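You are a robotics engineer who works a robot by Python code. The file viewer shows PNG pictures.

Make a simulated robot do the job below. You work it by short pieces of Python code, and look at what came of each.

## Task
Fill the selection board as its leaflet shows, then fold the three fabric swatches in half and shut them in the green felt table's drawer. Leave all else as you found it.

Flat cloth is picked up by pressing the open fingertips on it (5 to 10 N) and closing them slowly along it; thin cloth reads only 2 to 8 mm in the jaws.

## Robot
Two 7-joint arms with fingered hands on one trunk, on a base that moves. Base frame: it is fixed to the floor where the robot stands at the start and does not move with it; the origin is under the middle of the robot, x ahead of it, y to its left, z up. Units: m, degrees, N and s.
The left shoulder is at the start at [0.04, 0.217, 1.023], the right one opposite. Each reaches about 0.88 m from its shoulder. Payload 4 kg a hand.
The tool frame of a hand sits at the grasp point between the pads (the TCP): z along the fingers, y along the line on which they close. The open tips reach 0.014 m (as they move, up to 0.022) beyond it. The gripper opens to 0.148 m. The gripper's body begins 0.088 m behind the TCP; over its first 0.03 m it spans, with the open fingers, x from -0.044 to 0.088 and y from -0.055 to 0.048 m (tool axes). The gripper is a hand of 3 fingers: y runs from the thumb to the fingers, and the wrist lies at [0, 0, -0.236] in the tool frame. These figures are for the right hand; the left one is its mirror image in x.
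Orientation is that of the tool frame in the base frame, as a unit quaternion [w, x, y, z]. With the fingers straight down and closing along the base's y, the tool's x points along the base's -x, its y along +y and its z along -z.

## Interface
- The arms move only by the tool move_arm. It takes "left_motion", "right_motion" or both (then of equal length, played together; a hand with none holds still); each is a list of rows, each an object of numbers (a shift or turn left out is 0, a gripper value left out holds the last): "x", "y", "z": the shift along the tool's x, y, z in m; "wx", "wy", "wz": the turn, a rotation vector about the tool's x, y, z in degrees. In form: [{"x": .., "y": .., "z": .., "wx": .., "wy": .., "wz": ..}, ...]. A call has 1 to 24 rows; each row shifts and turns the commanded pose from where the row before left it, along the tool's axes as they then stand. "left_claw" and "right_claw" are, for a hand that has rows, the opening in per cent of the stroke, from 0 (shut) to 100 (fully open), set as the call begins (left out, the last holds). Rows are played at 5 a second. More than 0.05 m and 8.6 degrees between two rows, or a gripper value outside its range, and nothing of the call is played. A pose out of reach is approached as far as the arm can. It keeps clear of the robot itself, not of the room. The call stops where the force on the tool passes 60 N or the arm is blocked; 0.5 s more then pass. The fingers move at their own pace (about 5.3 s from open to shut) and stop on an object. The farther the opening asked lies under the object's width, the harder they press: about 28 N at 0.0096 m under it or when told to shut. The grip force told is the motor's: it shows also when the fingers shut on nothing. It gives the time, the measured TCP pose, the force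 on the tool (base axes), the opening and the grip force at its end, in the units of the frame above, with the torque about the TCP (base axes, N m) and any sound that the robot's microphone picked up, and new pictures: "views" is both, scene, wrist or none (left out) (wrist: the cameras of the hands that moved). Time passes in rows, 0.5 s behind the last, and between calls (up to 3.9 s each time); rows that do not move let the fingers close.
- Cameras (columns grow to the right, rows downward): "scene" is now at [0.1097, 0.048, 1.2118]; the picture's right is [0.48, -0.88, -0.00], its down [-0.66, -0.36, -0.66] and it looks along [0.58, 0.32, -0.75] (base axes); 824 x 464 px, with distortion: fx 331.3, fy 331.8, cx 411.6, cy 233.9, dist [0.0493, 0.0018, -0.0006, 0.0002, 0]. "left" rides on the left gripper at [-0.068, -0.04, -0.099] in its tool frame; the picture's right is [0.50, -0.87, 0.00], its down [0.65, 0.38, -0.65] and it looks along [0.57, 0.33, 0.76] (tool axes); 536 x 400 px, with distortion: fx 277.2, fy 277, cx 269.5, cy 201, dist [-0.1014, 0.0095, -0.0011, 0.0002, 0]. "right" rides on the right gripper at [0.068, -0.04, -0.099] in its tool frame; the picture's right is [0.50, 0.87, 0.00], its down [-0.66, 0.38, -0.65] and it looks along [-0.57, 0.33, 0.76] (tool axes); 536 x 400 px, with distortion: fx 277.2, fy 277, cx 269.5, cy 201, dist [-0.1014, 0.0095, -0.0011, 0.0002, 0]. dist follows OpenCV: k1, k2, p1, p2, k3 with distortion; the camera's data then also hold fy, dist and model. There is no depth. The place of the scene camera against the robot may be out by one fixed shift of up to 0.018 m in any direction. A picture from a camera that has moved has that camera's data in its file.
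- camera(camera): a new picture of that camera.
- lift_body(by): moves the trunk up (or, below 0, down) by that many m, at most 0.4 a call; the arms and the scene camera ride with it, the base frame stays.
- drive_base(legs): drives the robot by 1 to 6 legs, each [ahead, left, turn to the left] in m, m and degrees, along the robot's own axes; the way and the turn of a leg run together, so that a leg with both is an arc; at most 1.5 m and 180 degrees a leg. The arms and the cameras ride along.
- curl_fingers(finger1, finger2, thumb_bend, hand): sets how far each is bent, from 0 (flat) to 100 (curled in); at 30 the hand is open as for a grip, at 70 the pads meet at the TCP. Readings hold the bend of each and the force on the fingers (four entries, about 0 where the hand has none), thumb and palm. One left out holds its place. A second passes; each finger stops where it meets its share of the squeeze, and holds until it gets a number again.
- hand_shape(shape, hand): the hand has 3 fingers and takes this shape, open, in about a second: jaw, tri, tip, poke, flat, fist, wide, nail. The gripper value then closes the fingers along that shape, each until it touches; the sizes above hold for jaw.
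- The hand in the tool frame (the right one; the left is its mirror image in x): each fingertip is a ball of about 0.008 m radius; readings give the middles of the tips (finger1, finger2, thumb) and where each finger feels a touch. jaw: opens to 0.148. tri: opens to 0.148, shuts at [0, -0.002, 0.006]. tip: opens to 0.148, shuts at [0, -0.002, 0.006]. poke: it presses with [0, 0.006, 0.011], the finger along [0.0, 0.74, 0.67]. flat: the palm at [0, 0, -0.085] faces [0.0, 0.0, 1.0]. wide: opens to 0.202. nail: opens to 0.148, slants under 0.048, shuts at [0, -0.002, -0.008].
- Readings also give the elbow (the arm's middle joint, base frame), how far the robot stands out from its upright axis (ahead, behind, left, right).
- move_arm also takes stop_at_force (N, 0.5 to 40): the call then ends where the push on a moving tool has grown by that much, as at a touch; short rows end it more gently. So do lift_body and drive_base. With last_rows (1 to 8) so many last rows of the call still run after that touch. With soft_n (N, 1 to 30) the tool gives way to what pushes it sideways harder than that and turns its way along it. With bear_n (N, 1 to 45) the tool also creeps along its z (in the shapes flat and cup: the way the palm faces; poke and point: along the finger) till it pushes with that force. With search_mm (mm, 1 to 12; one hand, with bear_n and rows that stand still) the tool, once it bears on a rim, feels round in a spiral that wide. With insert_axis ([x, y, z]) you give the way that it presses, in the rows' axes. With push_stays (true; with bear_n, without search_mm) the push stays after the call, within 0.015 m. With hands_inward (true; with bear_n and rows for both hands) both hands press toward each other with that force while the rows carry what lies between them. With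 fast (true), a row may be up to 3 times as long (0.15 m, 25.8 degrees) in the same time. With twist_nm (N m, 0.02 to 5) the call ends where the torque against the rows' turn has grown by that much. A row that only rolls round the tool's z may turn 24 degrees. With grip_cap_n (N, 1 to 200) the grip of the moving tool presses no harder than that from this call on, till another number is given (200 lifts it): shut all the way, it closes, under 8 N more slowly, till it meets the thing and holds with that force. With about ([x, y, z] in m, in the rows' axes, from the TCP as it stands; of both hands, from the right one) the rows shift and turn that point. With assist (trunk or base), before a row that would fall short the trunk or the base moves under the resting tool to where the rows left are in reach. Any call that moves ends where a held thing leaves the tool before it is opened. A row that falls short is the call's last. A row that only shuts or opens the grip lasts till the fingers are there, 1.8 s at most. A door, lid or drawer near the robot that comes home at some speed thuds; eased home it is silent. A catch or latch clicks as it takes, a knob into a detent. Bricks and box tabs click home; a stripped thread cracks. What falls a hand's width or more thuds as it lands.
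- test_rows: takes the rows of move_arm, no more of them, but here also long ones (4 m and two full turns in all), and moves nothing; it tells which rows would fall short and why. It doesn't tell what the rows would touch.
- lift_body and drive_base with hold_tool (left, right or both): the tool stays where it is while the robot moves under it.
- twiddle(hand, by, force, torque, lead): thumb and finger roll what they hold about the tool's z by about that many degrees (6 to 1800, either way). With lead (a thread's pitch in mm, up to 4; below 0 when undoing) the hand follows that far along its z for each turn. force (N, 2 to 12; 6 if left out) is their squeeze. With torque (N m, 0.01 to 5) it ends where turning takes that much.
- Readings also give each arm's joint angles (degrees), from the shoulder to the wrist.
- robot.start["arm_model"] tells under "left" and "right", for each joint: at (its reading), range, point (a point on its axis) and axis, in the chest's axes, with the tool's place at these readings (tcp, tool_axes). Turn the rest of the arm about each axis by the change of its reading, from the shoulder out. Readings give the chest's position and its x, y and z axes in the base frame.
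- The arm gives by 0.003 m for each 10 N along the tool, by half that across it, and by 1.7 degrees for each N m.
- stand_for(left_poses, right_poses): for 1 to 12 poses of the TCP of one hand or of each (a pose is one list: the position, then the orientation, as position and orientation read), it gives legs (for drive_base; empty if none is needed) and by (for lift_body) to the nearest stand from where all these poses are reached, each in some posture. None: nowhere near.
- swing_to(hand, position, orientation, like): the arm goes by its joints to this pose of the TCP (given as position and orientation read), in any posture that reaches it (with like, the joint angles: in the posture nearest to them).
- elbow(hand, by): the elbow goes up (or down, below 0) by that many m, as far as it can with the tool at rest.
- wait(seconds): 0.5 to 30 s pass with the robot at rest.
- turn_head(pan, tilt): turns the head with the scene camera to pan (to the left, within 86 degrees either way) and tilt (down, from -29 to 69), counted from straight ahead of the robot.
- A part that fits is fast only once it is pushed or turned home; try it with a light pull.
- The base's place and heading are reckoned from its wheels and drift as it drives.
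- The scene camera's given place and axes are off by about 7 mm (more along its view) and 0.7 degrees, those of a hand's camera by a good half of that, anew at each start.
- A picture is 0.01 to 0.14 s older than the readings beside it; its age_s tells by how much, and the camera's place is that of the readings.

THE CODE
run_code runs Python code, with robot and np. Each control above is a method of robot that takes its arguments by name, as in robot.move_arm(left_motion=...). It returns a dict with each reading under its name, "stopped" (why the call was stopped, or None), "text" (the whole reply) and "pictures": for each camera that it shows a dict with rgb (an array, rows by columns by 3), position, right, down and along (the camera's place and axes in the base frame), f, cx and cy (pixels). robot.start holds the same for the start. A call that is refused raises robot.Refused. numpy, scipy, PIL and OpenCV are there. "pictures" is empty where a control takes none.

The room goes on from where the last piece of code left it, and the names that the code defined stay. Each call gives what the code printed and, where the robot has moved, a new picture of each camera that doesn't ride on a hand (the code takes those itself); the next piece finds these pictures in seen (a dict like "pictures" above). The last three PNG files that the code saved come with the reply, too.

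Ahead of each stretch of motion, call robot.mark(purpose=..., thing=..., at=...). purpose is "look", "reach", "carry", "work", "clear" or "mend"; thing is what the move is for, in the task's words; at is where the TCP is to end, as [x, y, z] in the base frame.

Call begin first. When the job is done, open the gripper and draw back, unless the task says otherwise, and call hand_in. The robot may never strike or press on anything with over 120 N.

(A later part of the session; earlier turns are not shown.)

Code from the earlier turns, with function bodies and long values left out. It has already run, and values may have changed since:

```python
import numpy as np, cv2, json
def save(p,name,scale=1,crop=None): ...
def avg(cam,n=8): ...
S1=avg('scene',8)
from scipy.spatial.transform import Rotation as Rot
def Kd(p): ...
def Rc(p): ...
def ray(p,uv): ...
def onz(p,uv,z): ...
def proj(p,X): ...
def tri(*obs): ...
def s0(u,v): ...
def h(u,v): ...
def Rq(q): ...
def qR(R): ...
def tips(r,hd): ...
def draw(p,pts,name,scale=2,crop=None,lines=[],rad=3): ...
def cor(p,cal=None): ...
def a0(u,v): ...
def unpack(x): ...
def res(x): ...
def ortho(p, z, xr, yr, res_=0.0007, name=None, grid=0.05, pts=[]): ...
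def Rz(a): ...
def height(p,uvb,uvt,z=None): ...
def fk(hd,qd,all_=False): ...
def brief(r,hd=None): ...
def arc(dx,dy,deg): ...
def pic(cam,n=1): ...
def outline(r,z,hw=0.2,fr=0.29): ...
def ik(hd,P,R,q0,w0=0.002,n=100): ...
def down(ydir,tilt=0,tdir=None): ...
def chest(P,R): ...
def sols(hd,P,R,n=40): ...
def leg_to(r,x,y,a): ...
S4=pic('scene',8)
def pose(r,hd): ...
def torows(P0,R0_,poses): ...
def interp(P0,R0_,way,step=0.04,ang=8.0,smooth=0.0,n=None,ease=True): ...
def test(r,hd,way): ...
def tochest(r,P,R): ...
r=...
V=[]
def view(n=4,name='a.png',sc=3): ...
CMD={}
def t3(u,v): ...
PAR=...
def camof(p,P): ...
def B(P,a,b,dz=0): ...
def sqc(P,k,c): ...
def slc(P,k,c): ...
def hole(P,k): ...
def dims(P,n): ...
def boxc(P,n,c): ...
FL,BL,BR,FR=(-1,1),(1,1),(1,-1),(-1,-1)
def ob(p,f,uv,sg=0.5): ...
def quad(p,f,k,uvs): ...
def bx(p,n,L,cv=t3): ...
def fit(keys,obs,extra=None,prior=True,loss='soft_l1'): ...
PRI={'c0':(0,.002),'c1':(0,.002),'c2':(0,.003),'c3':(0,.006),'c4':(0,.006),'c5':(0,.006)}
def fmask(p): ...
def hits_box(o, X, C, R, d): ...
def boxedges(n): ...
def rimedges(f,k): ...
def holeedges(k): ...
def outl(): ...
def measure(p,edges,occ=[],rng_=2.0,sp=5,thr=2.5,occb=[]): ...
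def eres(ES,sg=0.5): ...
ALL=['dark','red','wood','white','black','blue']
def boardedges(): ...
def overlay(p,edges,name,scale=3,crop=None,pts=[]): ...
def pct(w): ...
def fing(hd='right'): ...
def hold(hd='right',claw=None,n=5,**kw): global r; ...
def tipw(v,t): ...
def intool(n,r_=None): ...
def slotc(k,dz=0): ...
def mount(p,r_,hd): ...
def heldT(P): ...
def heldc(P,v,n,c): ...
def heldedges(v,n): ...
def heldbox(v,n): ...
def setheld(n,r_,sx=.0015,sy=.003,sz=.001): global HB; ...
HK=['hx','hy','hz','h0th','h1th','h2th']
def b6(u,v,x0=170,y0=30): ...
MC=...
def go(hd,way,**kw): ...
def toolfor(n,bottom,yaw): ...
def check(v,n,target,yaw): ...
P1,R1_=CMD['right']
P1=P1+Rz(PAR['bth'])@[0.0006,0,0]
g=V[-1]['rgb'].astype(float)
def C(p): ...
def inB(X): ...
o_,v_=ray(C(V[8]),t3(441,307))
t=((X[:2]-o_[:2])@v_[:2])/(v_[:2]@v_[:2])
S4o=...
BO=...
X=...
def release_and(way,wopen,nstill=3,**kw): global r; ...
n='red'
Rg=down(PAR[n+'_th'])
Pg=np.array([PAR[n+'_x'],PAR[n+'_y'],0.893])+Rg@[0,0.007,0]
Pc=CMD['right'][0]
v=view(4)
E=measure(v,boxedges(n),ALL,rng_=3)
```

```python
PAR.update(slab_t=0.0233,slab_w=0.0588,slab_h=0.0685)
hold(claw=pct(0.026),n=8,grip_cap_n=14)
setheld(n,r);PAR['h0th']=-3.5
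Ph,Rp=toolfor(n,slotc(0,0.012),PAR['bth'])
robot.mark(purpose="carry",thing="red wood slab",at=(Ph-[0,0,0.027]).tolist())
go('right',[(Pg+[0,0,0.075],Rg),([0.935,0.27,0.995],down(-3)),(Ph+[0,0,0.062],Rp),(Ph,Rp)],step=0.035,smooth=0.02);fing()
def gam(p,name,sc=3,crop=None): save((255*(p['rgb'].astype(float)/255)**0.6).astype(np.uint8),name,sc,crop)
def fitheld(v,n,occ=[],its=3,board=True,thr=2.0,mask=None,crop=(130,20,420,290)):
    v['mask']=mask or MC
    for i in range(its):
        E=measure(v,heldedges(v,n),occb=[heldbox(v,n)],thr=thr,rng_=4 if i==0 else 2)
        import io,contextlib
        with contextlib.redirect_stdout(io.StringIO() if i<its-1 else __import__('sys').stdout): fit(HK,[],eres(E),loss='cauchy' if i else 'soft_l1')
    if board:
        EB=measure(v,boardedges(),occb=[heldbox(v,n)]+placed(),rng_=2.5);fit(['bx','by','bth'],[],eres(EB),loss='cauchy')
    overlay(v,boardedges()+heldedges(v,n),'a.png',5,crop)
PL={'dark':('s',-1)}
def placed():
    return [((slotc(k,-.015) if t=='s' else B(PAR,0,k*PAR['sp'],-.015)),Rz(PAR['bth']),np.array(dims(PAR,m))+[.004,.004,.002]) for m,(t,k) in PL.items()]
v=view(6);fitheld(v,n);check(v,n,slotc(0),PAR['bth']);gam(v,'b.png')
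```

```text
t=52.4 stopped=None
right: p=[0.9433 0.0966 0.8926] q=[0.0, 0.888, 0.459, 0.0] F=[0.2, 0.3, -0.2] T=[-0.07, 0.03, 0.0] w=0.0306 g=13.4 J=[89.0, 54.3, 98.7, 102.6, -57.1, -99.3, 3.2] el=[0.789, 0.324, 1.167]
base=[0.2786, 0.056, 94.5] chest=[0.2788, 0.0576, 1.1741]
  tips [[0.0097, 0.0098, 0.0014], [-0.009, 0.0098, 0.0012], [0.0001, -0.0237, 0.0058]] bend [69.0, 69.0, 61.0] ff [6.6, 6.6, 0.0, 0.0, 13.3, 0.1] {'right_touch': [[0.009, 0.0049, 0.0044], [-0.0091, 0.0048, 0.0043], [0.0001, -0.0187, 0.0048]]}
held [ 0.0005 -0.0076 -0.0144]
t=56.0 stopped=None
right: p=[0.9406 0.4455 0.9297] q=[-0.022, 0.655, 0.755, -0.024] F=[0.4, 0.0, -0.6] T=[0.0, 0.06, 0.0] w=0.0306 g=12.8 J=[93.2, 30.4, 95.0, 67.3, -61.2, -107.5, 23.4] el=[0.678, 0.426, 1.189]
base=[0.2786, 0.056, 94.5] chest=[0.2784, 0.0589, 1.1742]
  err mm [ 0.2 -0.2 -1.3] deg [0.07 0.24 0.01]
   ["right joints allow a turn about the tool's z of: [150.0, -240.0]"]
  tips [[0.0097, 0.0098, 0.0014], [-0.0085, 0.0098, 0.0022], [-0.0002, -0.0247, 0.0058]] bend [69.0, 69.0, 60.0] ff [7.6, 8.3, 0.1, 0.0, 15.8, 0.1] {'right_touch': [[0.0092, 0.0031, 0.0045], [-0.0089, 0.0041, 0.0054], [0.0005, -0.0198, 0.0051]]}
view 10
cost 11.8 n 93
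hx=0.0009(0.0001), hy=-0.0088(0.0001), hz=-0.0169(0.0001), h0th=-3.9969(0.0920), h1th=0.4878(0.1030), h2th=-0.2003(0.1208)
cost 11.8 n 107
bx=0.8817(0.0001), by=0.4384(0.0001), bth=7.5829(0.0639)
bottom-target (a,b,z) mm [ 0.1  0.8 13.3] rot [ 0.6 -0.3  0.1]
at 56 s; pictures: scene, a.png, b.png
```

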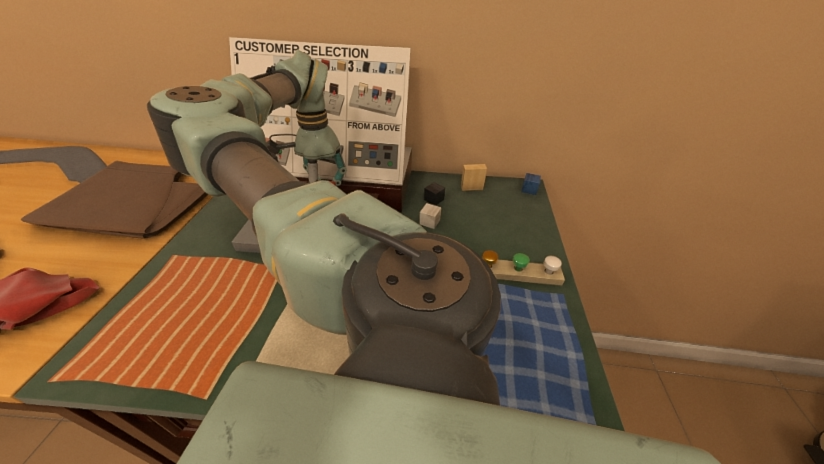

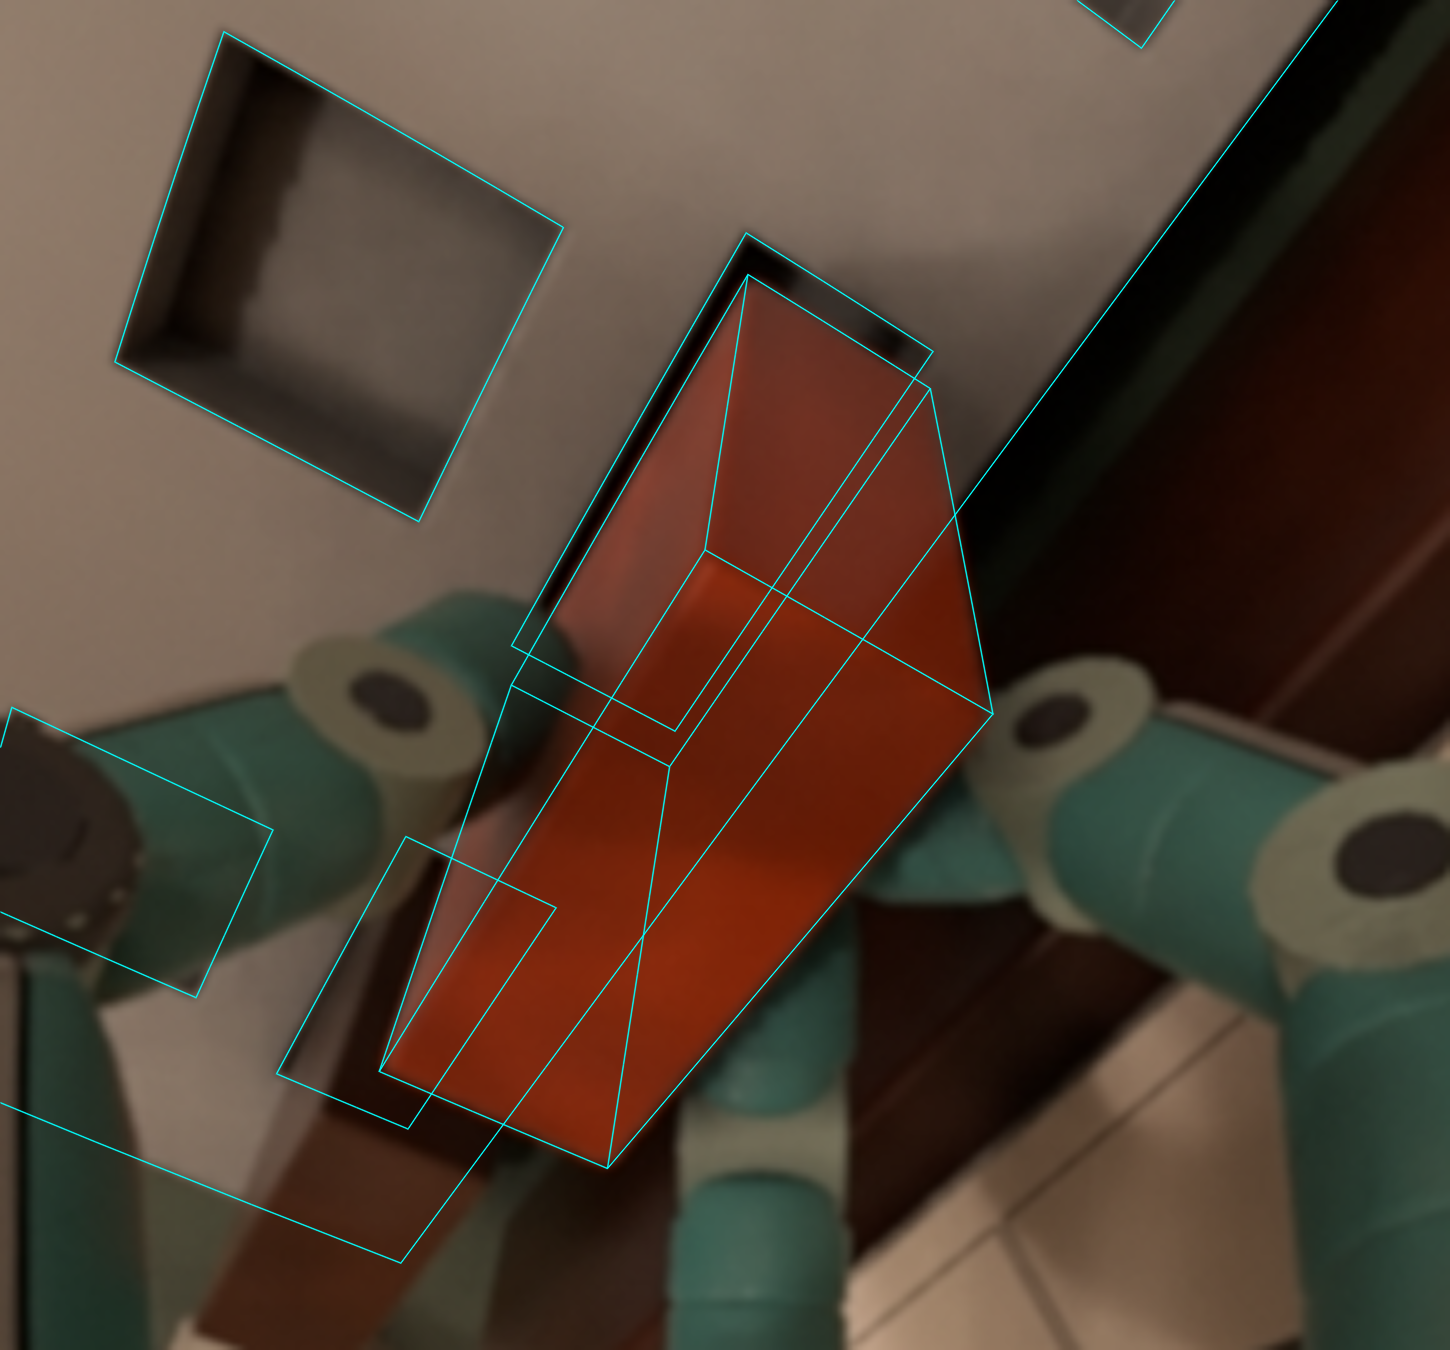

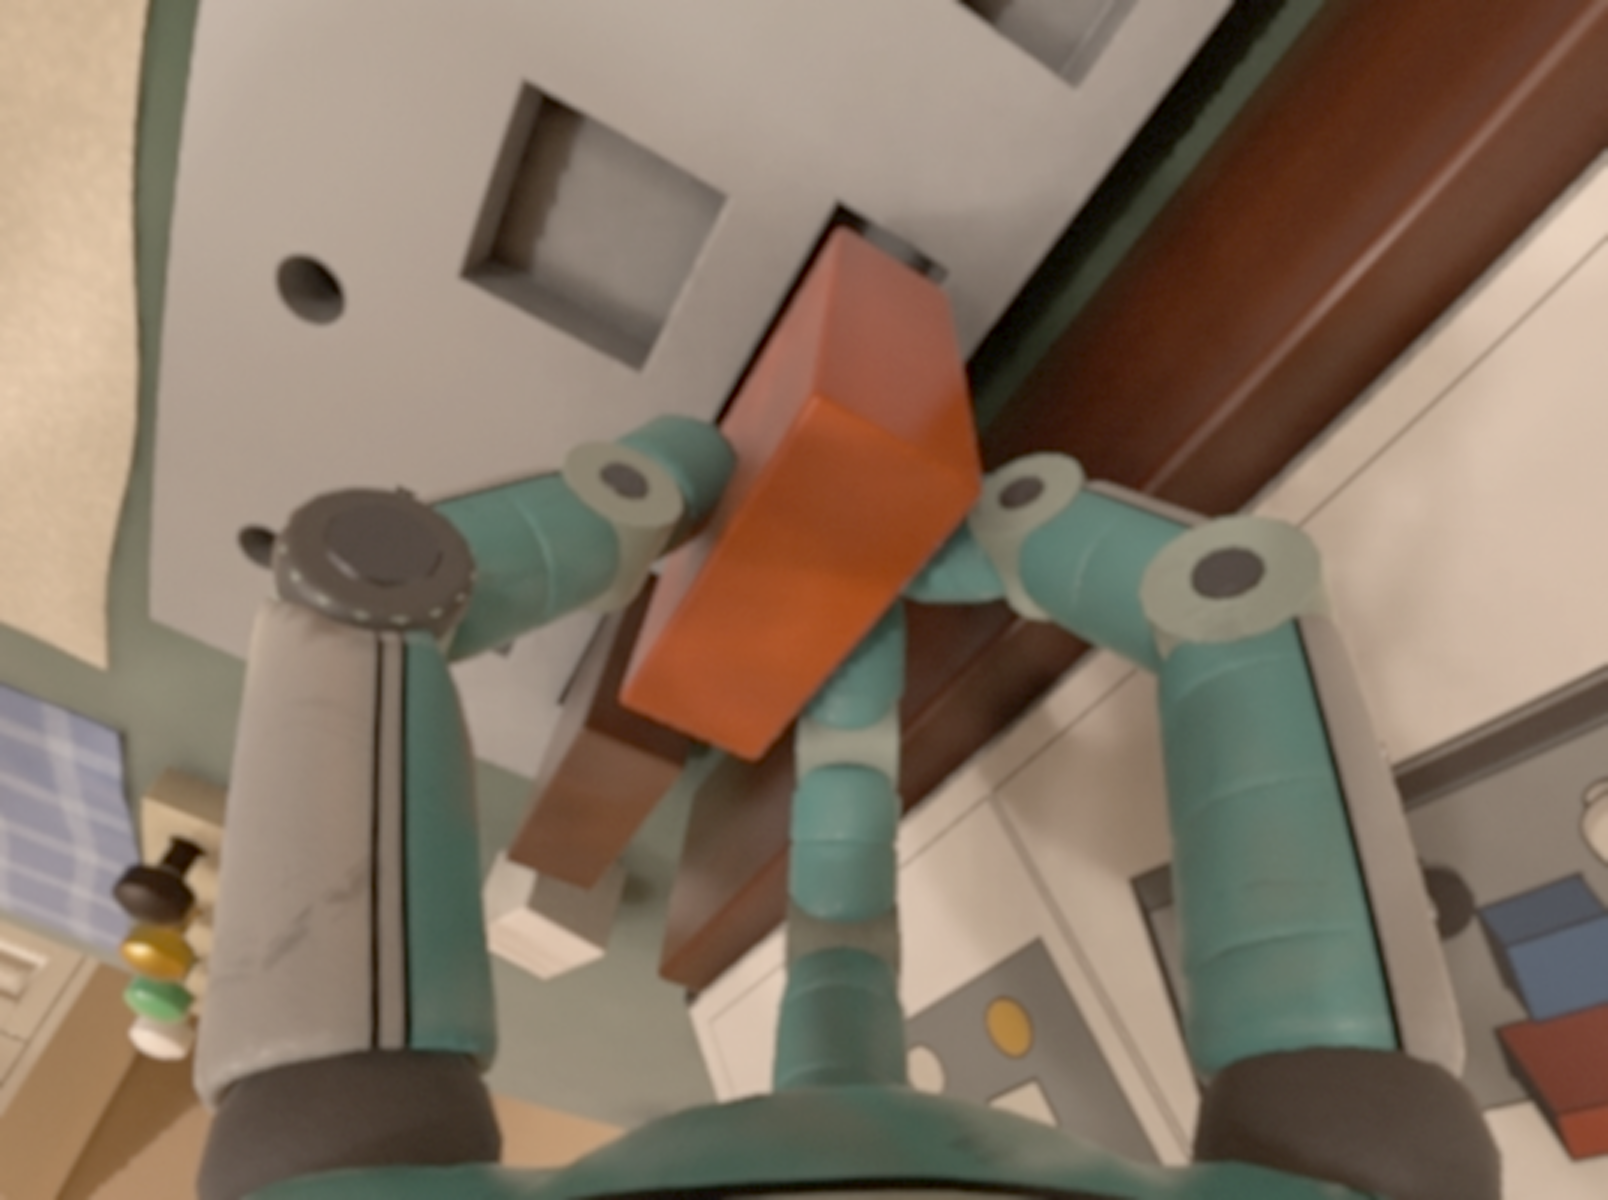

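```python
def seat(n,target,yaw,depth=0.015,force=3.5,tf=None):
    Pd,Rd=(tf or toolfor)(n,np.array(target)+[0,0,0.003],yaw)
    Pm,Rm=pose(r,'right');Pc,Rc_=CMD['right'] or (Pm,Rm)
    P1=Pd+(Pc-Pm)*[.7,.7,0]
    go('right',[(P1,Rd),(P1-[0,0,0.003+depth+0.004],Rd)],step=0.004,ang=1.5,ease=False,stop_at_force=force);fing()
    if r['stopped']: CMD['right']=(np.array([P1[0],P1[1],r['right_position'][2]]),Rd)
seat(n,slotc(0),PAR['bth'])
v=view(3);check(v,n,slotc(0),PAR['bth']);gam(v,'a.png',2)
```

```text
t=57.6 stopped=stopped in row 6 (right hand): the force on the tool changed by as much as was asked; the commanded pose now lies on the row's line, as far along as the tool got
right: p=[0.941  0.4449 0.9177] q=[-0.021, 0.655, 0.755, -0.031] F=[-1.4, 0.4, -1.5] T=[-0.07, -0.03, -0.02] w=0.03 g=14.0 J=[91.7, 30.9, 96.1, 65.9, -61.1, -107.1, 24.0] el=[0.681, 0.425, 1.181]
base=[0.2786, 0.056, 94.5] chest=[0.2782, 0.0588, 1.1742]
  err mm [ 0.4 -0.4 20.3] deg [-0.05  0.26  0.15]
   ["right joints allow a turn about the tool's z of: [150.0, -240.0]", "stopped in row 6 (right hand): the force on the tool changed by as much as was asked; the commanded pose now lies on the row's line, as far along as the tool got"]
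  tips [[0.0097, 0.0098, 0.0014], [-0.0083, 0.0097, 0.0018], [-0.0001, -0.0246, 0.0064]] bend [70.0, 70.0, 61.0] ff [5.8, 6.1, 0.0, 0.1, 12.9, 0.1] {'right_touch': [[0.0095, 0.0057, 0.003], [-0.0079, 0.0047, 0.0032], [0.0005, -0.0186, 0.0054]]}
view 11
bottom-target (a,b,z) mm [-0.1 -0.4  1.4] rot [-0.   0.3  0.2]
at 58 s; pictures: scene, a.png
```

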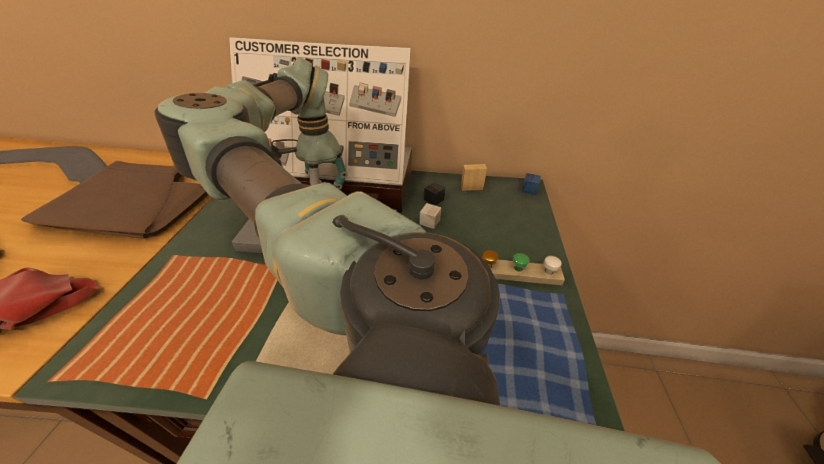

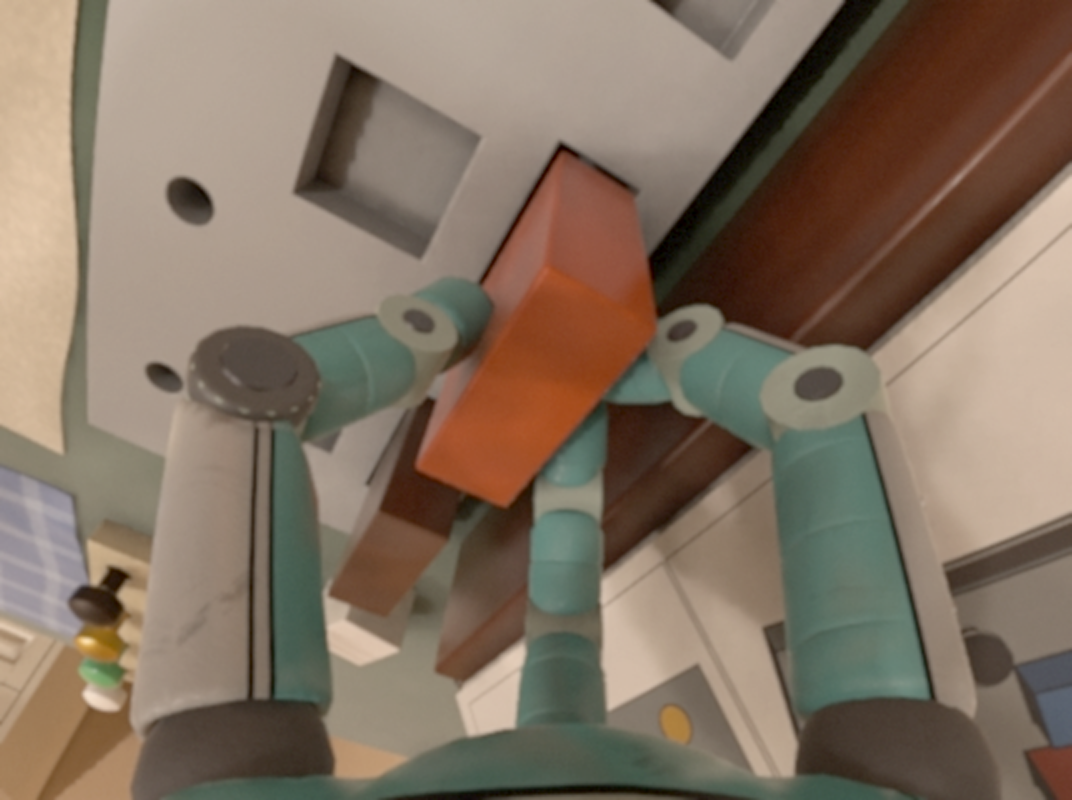

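```python
v=view(10);fitheld(v,n);check(v,n,slotc(0),PAR['bth'])
overlay(v,boardedges()+heldedges(v,n),'a.png',12,(225,55,345,175));gam(v,'b.png',12,(225,55,345,175))
sv=dict(PAR)
for vv in (V[10],):
    pass
# size of the red slab from the pictures of it standing on the table
for it in range(2):
    E=measure(V[9],boxedges('red'),ALL,rng_=2.5)+measure(V[2],boxedges('red'),ALL)+measure(V[1],boxedges('red'),ALL)
    fit(['red_x','red_y','red_th','slab_t','slab_w','slab_h'],[],eres(E))
```

```text
view 12
cost 20.9 n 87
hx=0.0017(0.0001), hy=-0.0086(0.0001), hz=-0.0181(0.0002), h0th=-2.5584(0.0966), h1th=2.0860(0.1189), h2th=-0.4293(0.1543)
cost 12.0 n 111
bx=0.8816(0.0001), by=0.4385(0.0001), bth=7.5548(0.0571)
bottom-target (a,b,z) mm [-1.5  2.2  2.6] rot [1.6 1.7 0.3]
cost 38.7 n 203
red_x=0.9376(0.0000), red_y=0.1015(0.0001), red_th=-35.5680(0.0860), slab_t=0.0234(0.0001), slab_w=0.0589(0.0002), slab_h=0.0692(0.0002)
cost 38.6 n 203
red_x=0.9376(0.0000), red_y=0.1015(0.0001), red_th=-35.5568(0.0863), slab_t=0.0234(0.0001), slab_w=0.0589(0.0002), slab_h=0.0692(0.0002)
at 58 s; pictures: a.png, b.png
```

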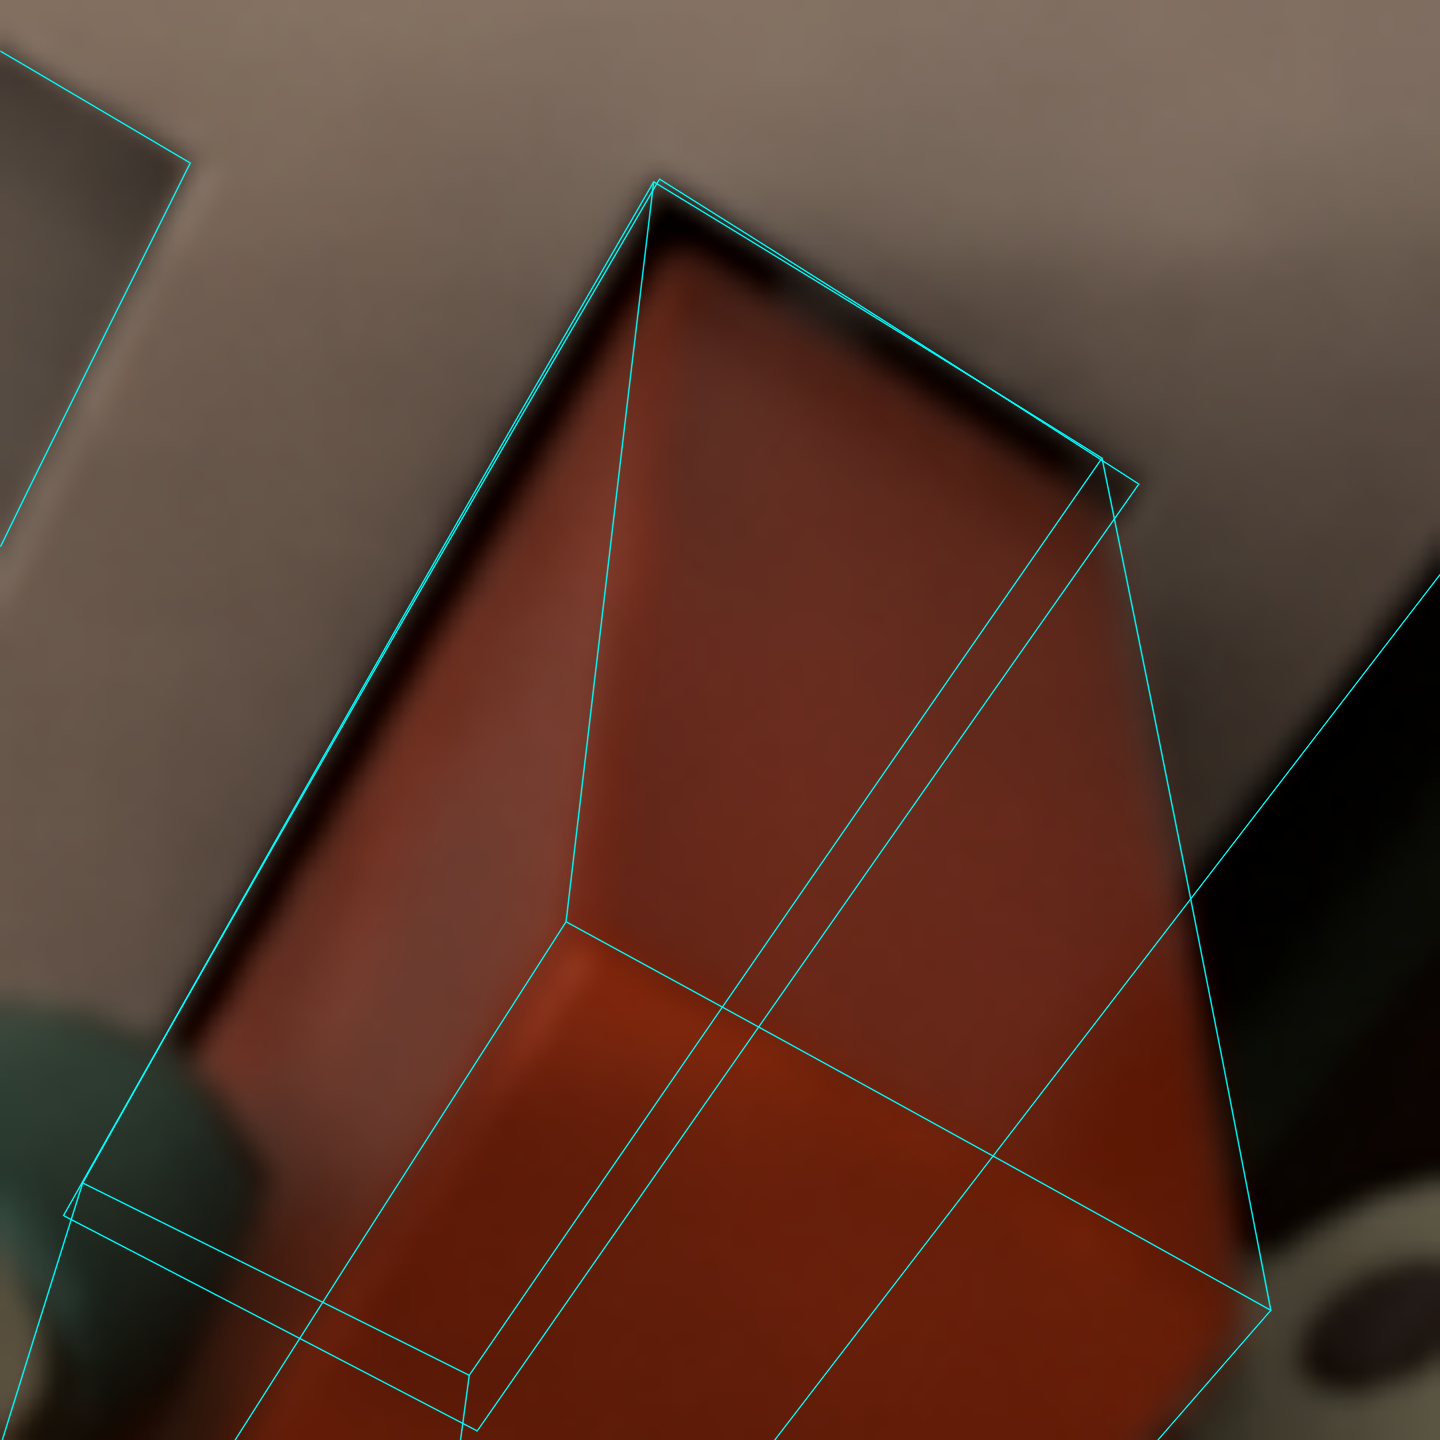

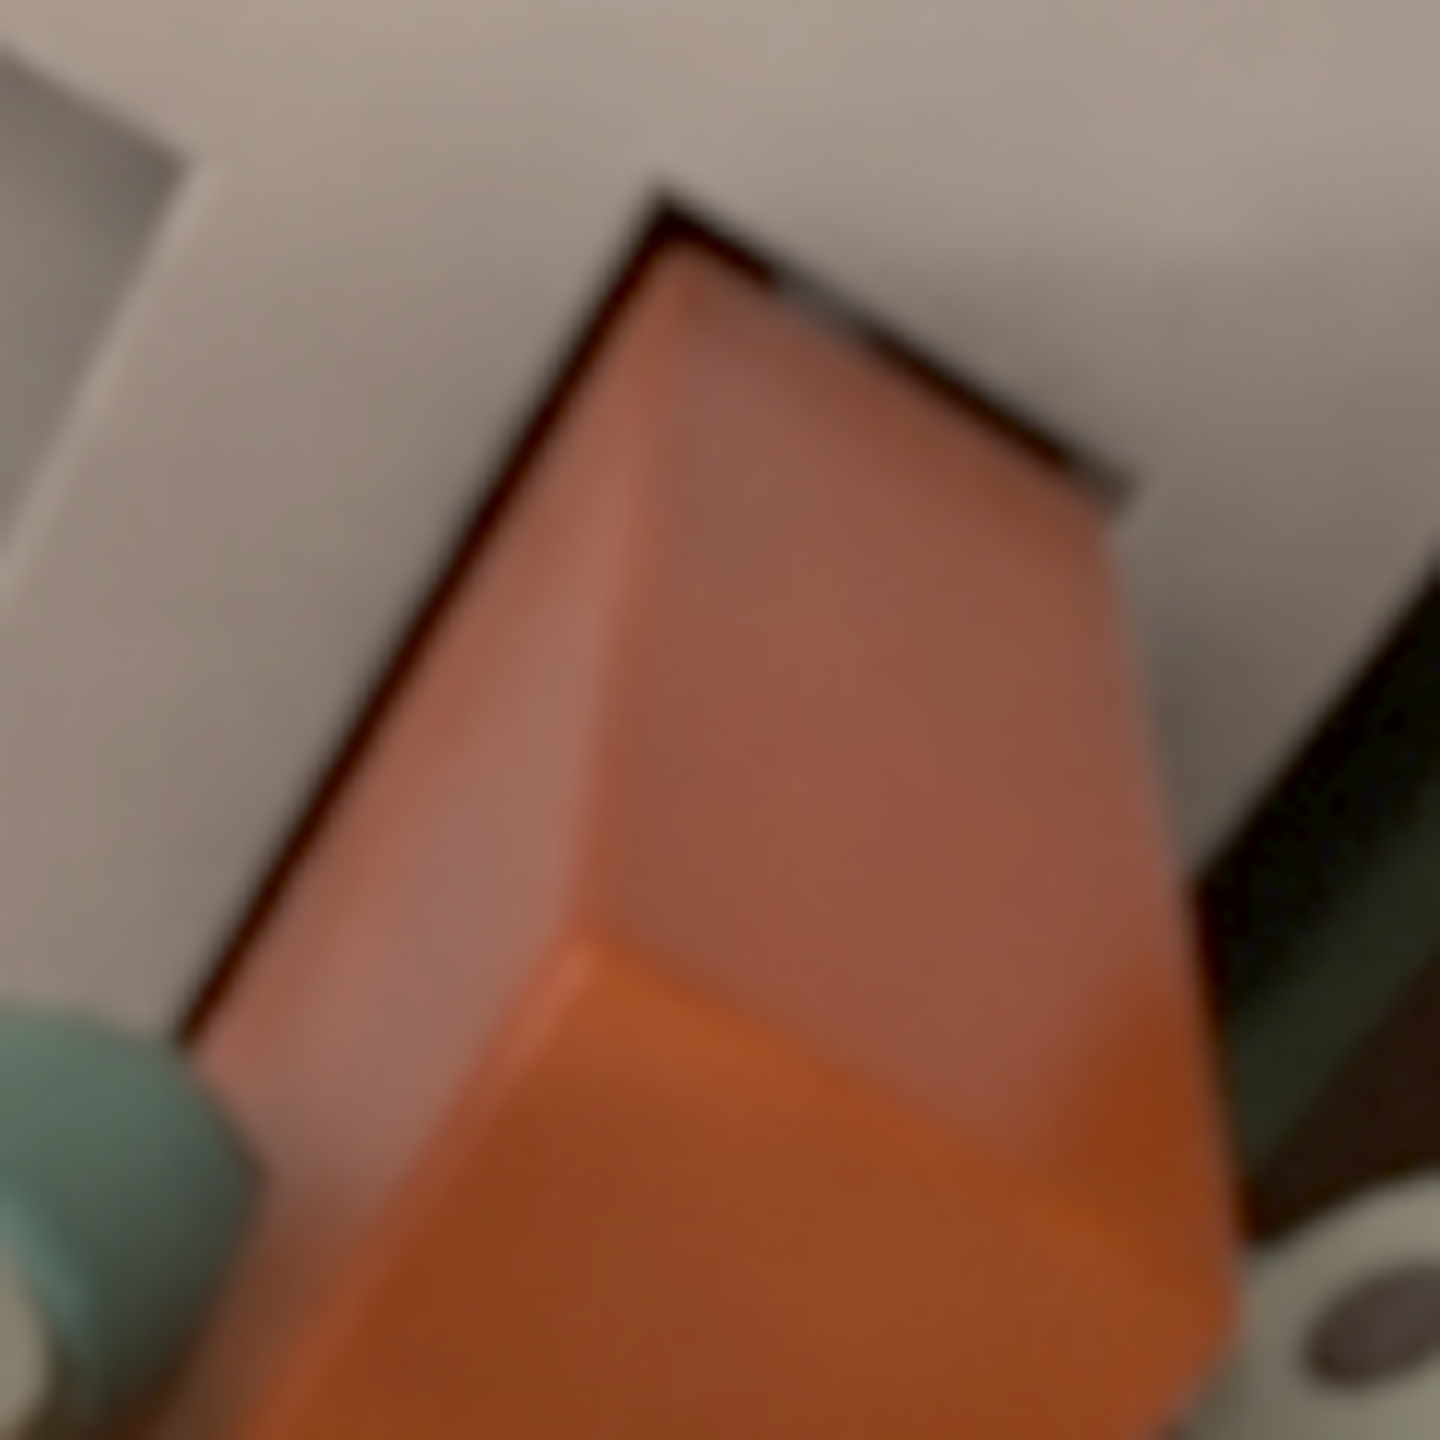

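```python
PAR.update(hx=0.0009,hy=-0.0088,hz=-0.0169,h0th=-4.0,h1th=0.49,h2th=-0.2)
Pc,Rc2=CMD['right'];P1=Pc+Rz(PAR['bth'])@[-0.0005,0.001,0]
robot.mark(purpose="mend",thing="red wood slab",at=(P1-[0,0,0.015]).tolist())
go('right',[(P1+[0,0,0.0008],Rc2),(P1-[0,0,0.019],Rc2)],step=0.002,ease=False,stop_at_force=3.5);fing()
if r['stopped']: CMD['right']=(np.array([P1[0],P1[1],r['right_position'][2]]),Rc2)
v=view(6);check(v,n,slotc(0),PAR['bth']);gam(v,'a.png',10,(215,55,365,195))
```

```text
t=60.3 stopped=stopped in row 11 (right hand): the force on the tool changed by as much as was asked; the commanded pose now lies on the row's line, as far along as the tool got
right: p=[0.9399 0.4456 0.9032] q=[-0.021, 0.655, 0.755, -0.031] F=[0.1, -0.3, 0.6] T=[0.05, 0.02, 0.01] w=0.0304 g=12.8 J=[89.9, 30.7, 97.2, 66.0, -60.3, -106.0, 23.5] el=[0.679, 0.425, 1.171]
base=[0.2786, 0.056, 94.5] chest=[0.2786, 0.059, 1.1742]
  err mm [-0.1 -0.7  4.5] deg [-0.05  0.26  0.15]
   ["right joints allow a turn about the tool's z of: [150.0, -240.0]", "stopped in row 11 (right hand): the force on the tool changed by as much as was asked; the commanded pose now lies on the row's line, as far along as the tool got"]
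  tips [[0.0097, 0.0098, 0.0014], [-0.0089, 0.0098, 0.0011], [-0.0001, -0.0246, 0.0064]] bend [70.0, 70.0, 61.0] ff [6.4, 6.5, 0.0, 0.0, 13.0, 0.0] {'right_touch': [[0.009, 0.0048, 0.0035], [-0.0082, 0.0052, 0.0033], [-0.0003, -0.0196, 0.0052]]}
view 13
bottom-target (a,b,z) mm [ -1.    0.4 -13.8] rot [-0.   0.3  0.2]
at 60 s; pictures: scene, a.png
```

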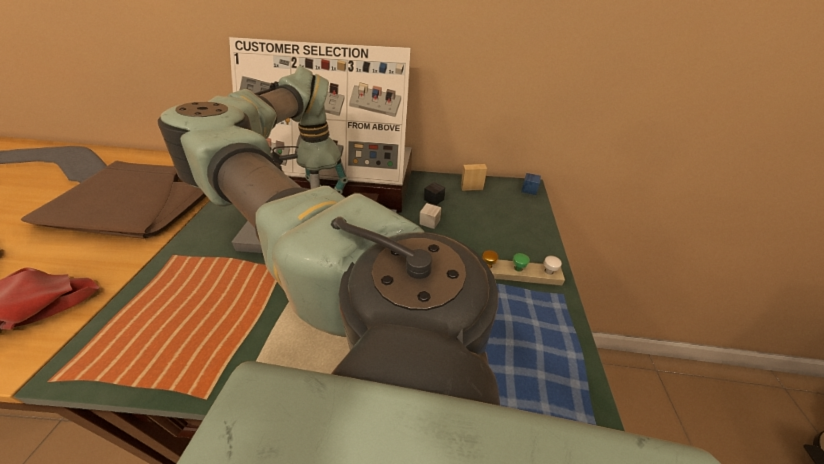

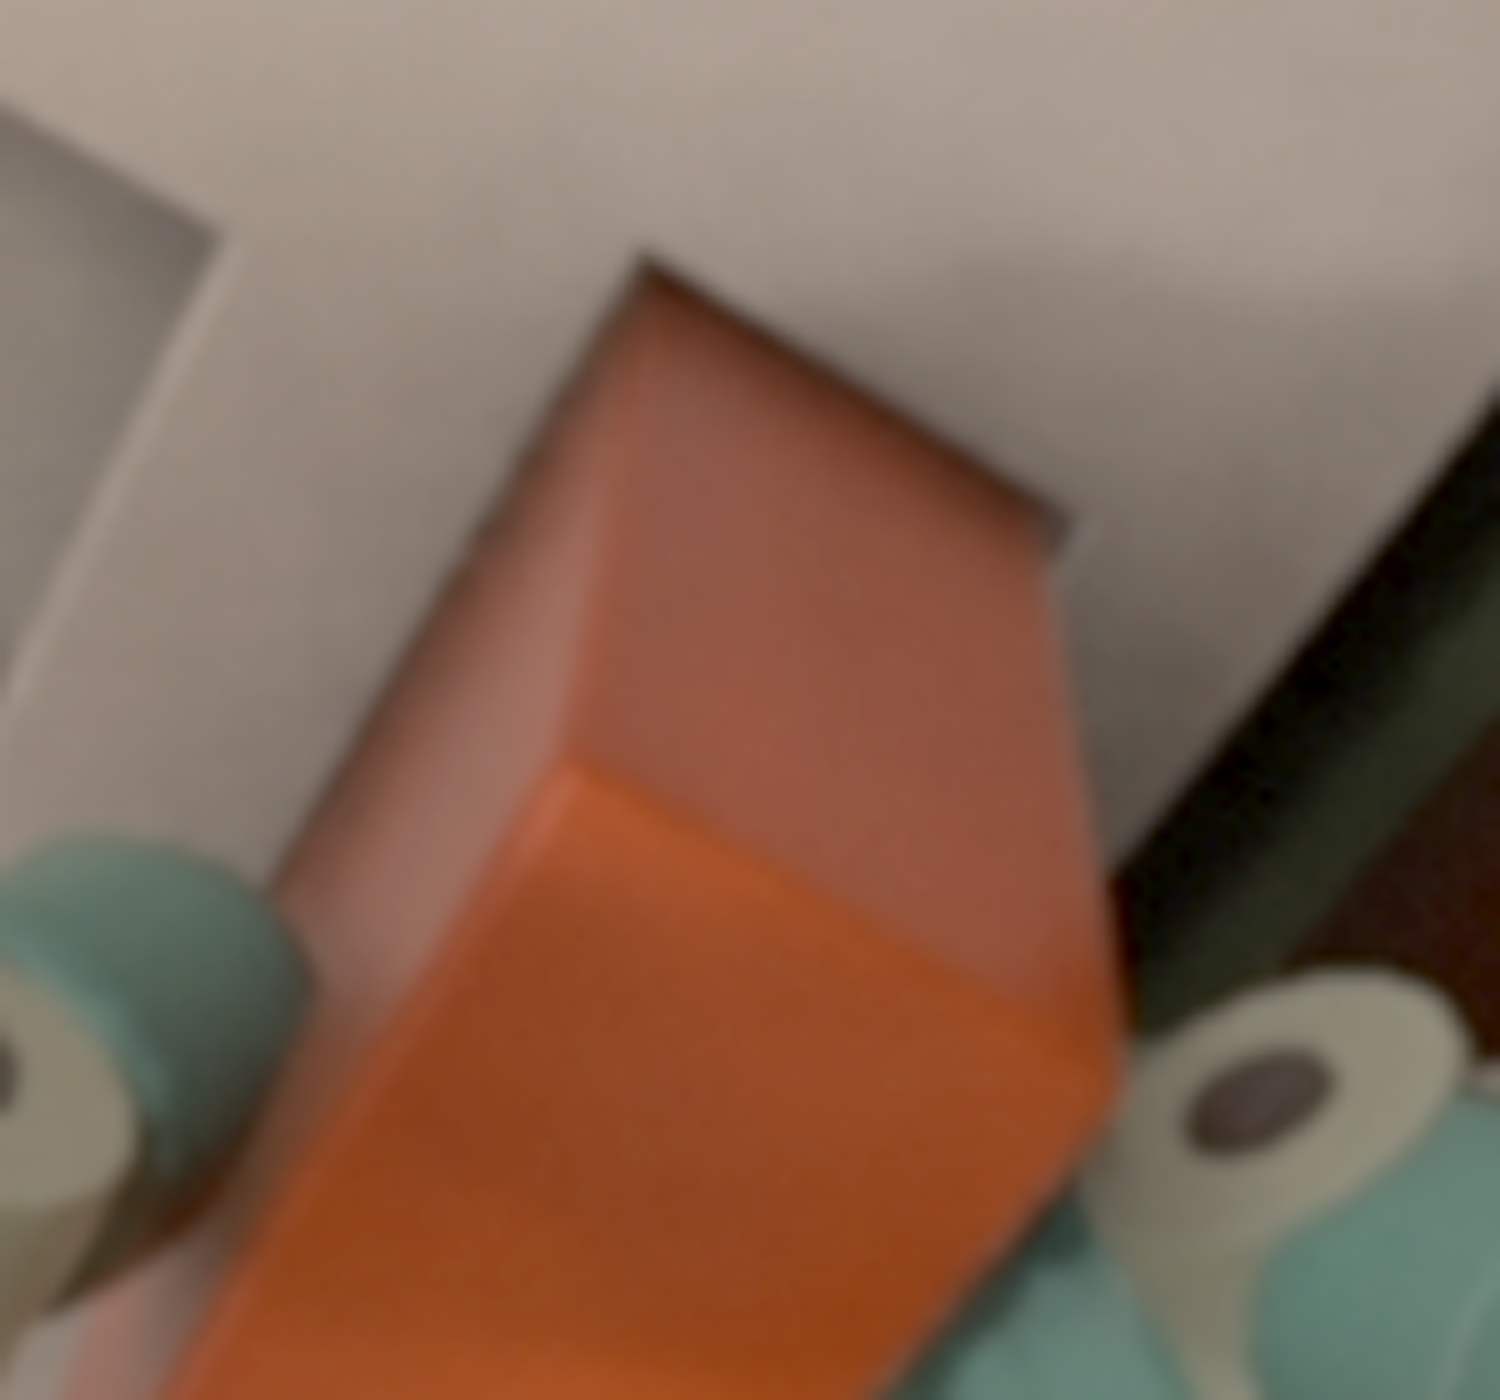

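```python
PL['red']=('s',0)
n='wood';Rg=down(PAR[n+'_th'],11)
Cg=np.array([PAR[n+'_x'],PAR[n+'_y'],0.8885]) # slab's middle at the height of the tips
Pg=Cg-Rg@[0,-0.007,0.004]
test(r,'right',[([0.96,0.22,0.96],down(8)),(Pg+[0,0,.055],Rg),(Pg,Rg),(Pg+[0,0,.03],Rg),([.98,.15,.99],Rg),([.92,.545,1.0],down(7.6,11)),([.925,.545,.9],down(7.6,11)),([.925,.545,.9],down(7.6,-4))])
Pc,Rc2=CMD['right']
robot.mark(purpose="clear",thing="red wood slab",at=(Pc+[0,0,0.05]).tolist())
release_and([(Pc+[0,0,0.05],Rc2)],0.072,nstill=4,step=0.025)
robot.mark(purpose="reach",thing="light wood slab",at=Pg.tolist())
go('right',[([0.94,0.39,0.962],down(8)),([0.975,0.19,0.962],down(12,3)),([1.07,0.1,0.958],down(16,8)),(Pg+[-0.004,0,0.055],Rg),(Pg,Rg)],step=0.04,smooth=0.02)
v=view(6);v['mask']=V[4]['mask']
for it in range(2):
    E=measure(v,boxedges(n),ALL,rng_=4-2*it);fit([n+'_x',n+'_y',n+'_th'],[],eres(E))
print(intool(n))
overlay(v,boxedges(n),'a.png',pts=tips(r,'right'))
```

```text
every row is in reach
right fingertips at the last pose, as now bent (base frame): [[0.934, 0.555, 0.898], [0.937, 0.537, 0.898], [0.901, 0.542, 0.896]]
6 rows
t=63.1 stopped=None
right: p=[0.94   0.4457 0.953 ] q=[-0.02, 0.655, 0.755, -0.03] F=[0.2, -0.4, -0.9] T=[0.07, 0.05, -0.01] w=0.0709 g=0.0 J=[96.0, 30.5, 93.3, 66.1, -62.8, -109.9, 25.6] el=[0.679, 0.424, 1.204]
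base=[0.2786, 0.056, 94.5] chest=[0.2782, 0.0587, 1.1742]
  err mm [-0.  -0.6 -0.2] deg [-0.04  0.1   0.15]
t=66.6 stopped=None
right: p=[1.173  0.1135 0.8939] q=[0.057, 0.58, 0.809, 0.076] F=[0.4, -0.4, 0.2] T=[0.02, 0.04, 0.02] w=0.0709 g=0.1 J=[82.3, 84.7, 116.1, 26.5, -75.1, -85.6, -11.0] el=[0.856, 0.144, 1.161]
base=[0.2786, 0.056, 94.5] chest=[0.2795, 0.057, 1.1742]
  err mm [ 0.5 -0.4  0.1] deg [-0.25  0.02  0.2 ]
   ["right joints allow a turn about the tool's z of: [180.0, -160.0]"]
view 14
cost 49.5 n 54
wood_x=1.1683(0.0001), wood_y=0.1129(0.0001), wood_th=18.6000(0.3889)
cost 30.9 n 96
wood_x=1.1687(0.0001), wood_y=0.1131(0.0000), wood_th=18.8967(0.1258)
(array([ 0.0009, -0.0015, -0.0144]), np.float64(0.1501098270958643))
at 67 s; pictures: scene, a.png
```

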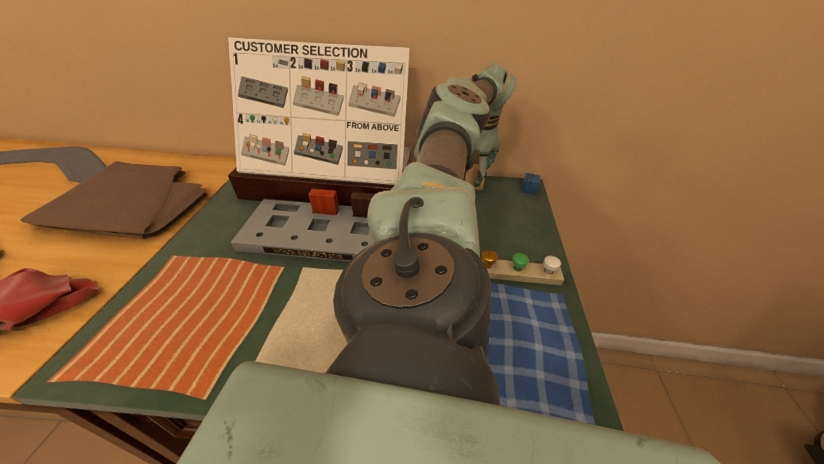

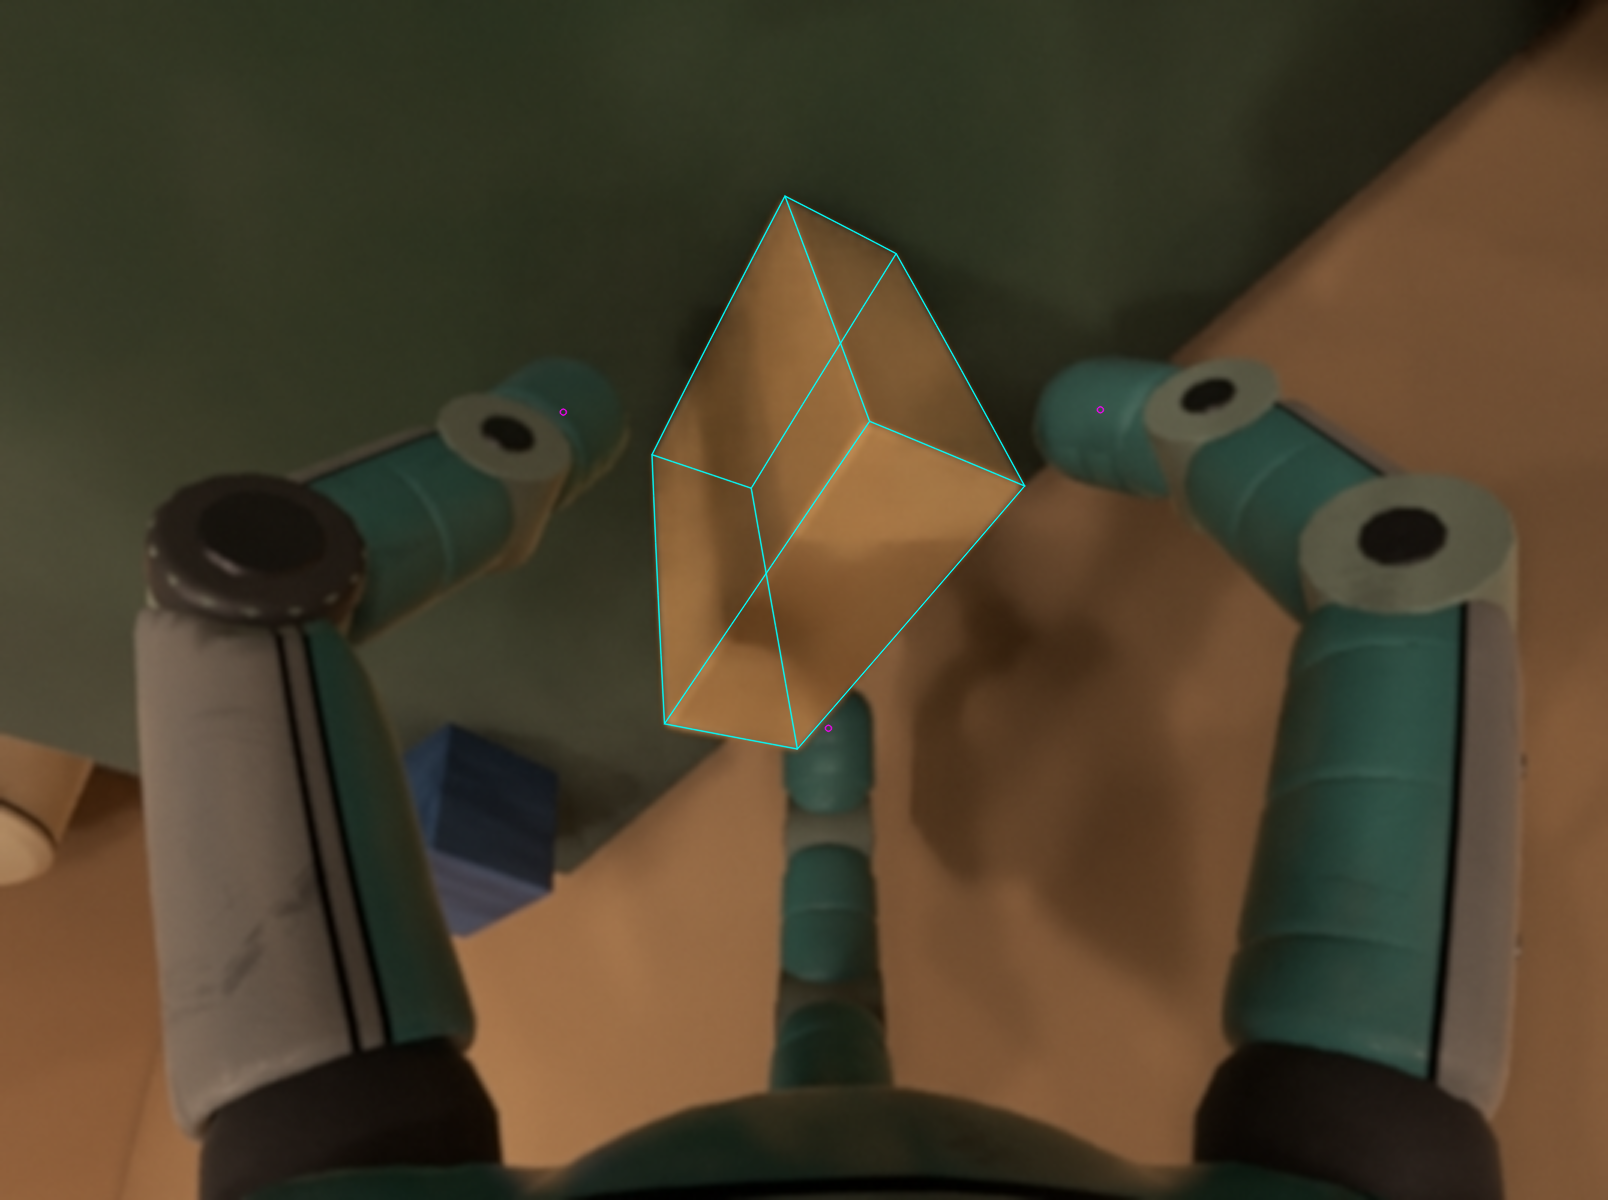

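```python
BO2=BO+[(v,lambda P,c=c:boxc(P,'blue',c),np.array(t3(*uv)),.3) for c,uv in [((-1,1,0),(451,723)),((1,1,0),(557,772)),((1,1,1),(553,890)),((1,-1,1),(463,938))]]
fit(['blue_x','blue_y','blue_th'],BO2)
E=measure(v,boxedges('blue'),ALL)+measure(V[1],boxedges('blue'),ALL)+measure(S4,boxedges('blue'),ALL,rng_=1.5);fit(['blue_x','blue_y','blue_th'],[],eres(E))
Cg=np.array([PAR[n+'_x'],PAR[n+'_y'],0.8885]);Pg=Cg-Rg@[0,-0.007,0.004]
go('right',[(Pg,Rg)],claw=pct(0.027),n=1,pad=8,grip_cap_n=12);fing()
setheld(n,v['r']);PAR['hy']-=0.002;PRI.update(h0th=(8,8),hy=(PAR['hy'],.004))
v=view(4);overlay(v,heldedges(v,n),'a.png')
```

```text
cost 17.5 n 27
blue_x=1.2012(0.0003), blue_y=-0.0454(0.0004), blue_th=-5.5231(0.5673)
cost 28.0 n 82
blue_x=1.2011(0.0002), blue_y=-0.0453(0.0002), blue_th=-7.5404(0.4600)
t=69.9 stopped=None
right: p=[1.1751 0.114  0.8938] q=[0.057, 0.58, 0.809, 0.076] F=[0.2, -0.8, -0.1] T=[0.1, -0.01, 0.02] w=0.0293 g=6.8 J=[81.9, 86.1, 119.7, 23.6, -79.0, -85.1, -9.3] el=[0.856, 0.136, 1.16]
base=[0.2786, 0.056, 94.5] chest=[0.2796, 0.0569, 1.1742]
  err mm [ 0.6 -1.   0. ] deg [-0.25  0.02  0.2 ]
   ["right joints allow a turn about the tool's z of: [180.0, -160.0]"]
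  tips [[0.0162, 0.0114, 0.0037], [-0.0157, 0.0106, 0.0044], [-0.0001, -0.0237, 0.0073]] bend [64.0, 65.0, 62.0] ff [4.8, 5.2, 0.0, 0.1, 10.3, 0.1] {'right_touch': [[0.0166, 0.0054, 0.0043], [-0.0153, 0.0045, 0.0047], [-0.0001, -0.0189, 0.0076]]}
held [ 0.0009 -0.0015 -0.0144]
view 15
at 70 s; pictures: scene, a.png
```

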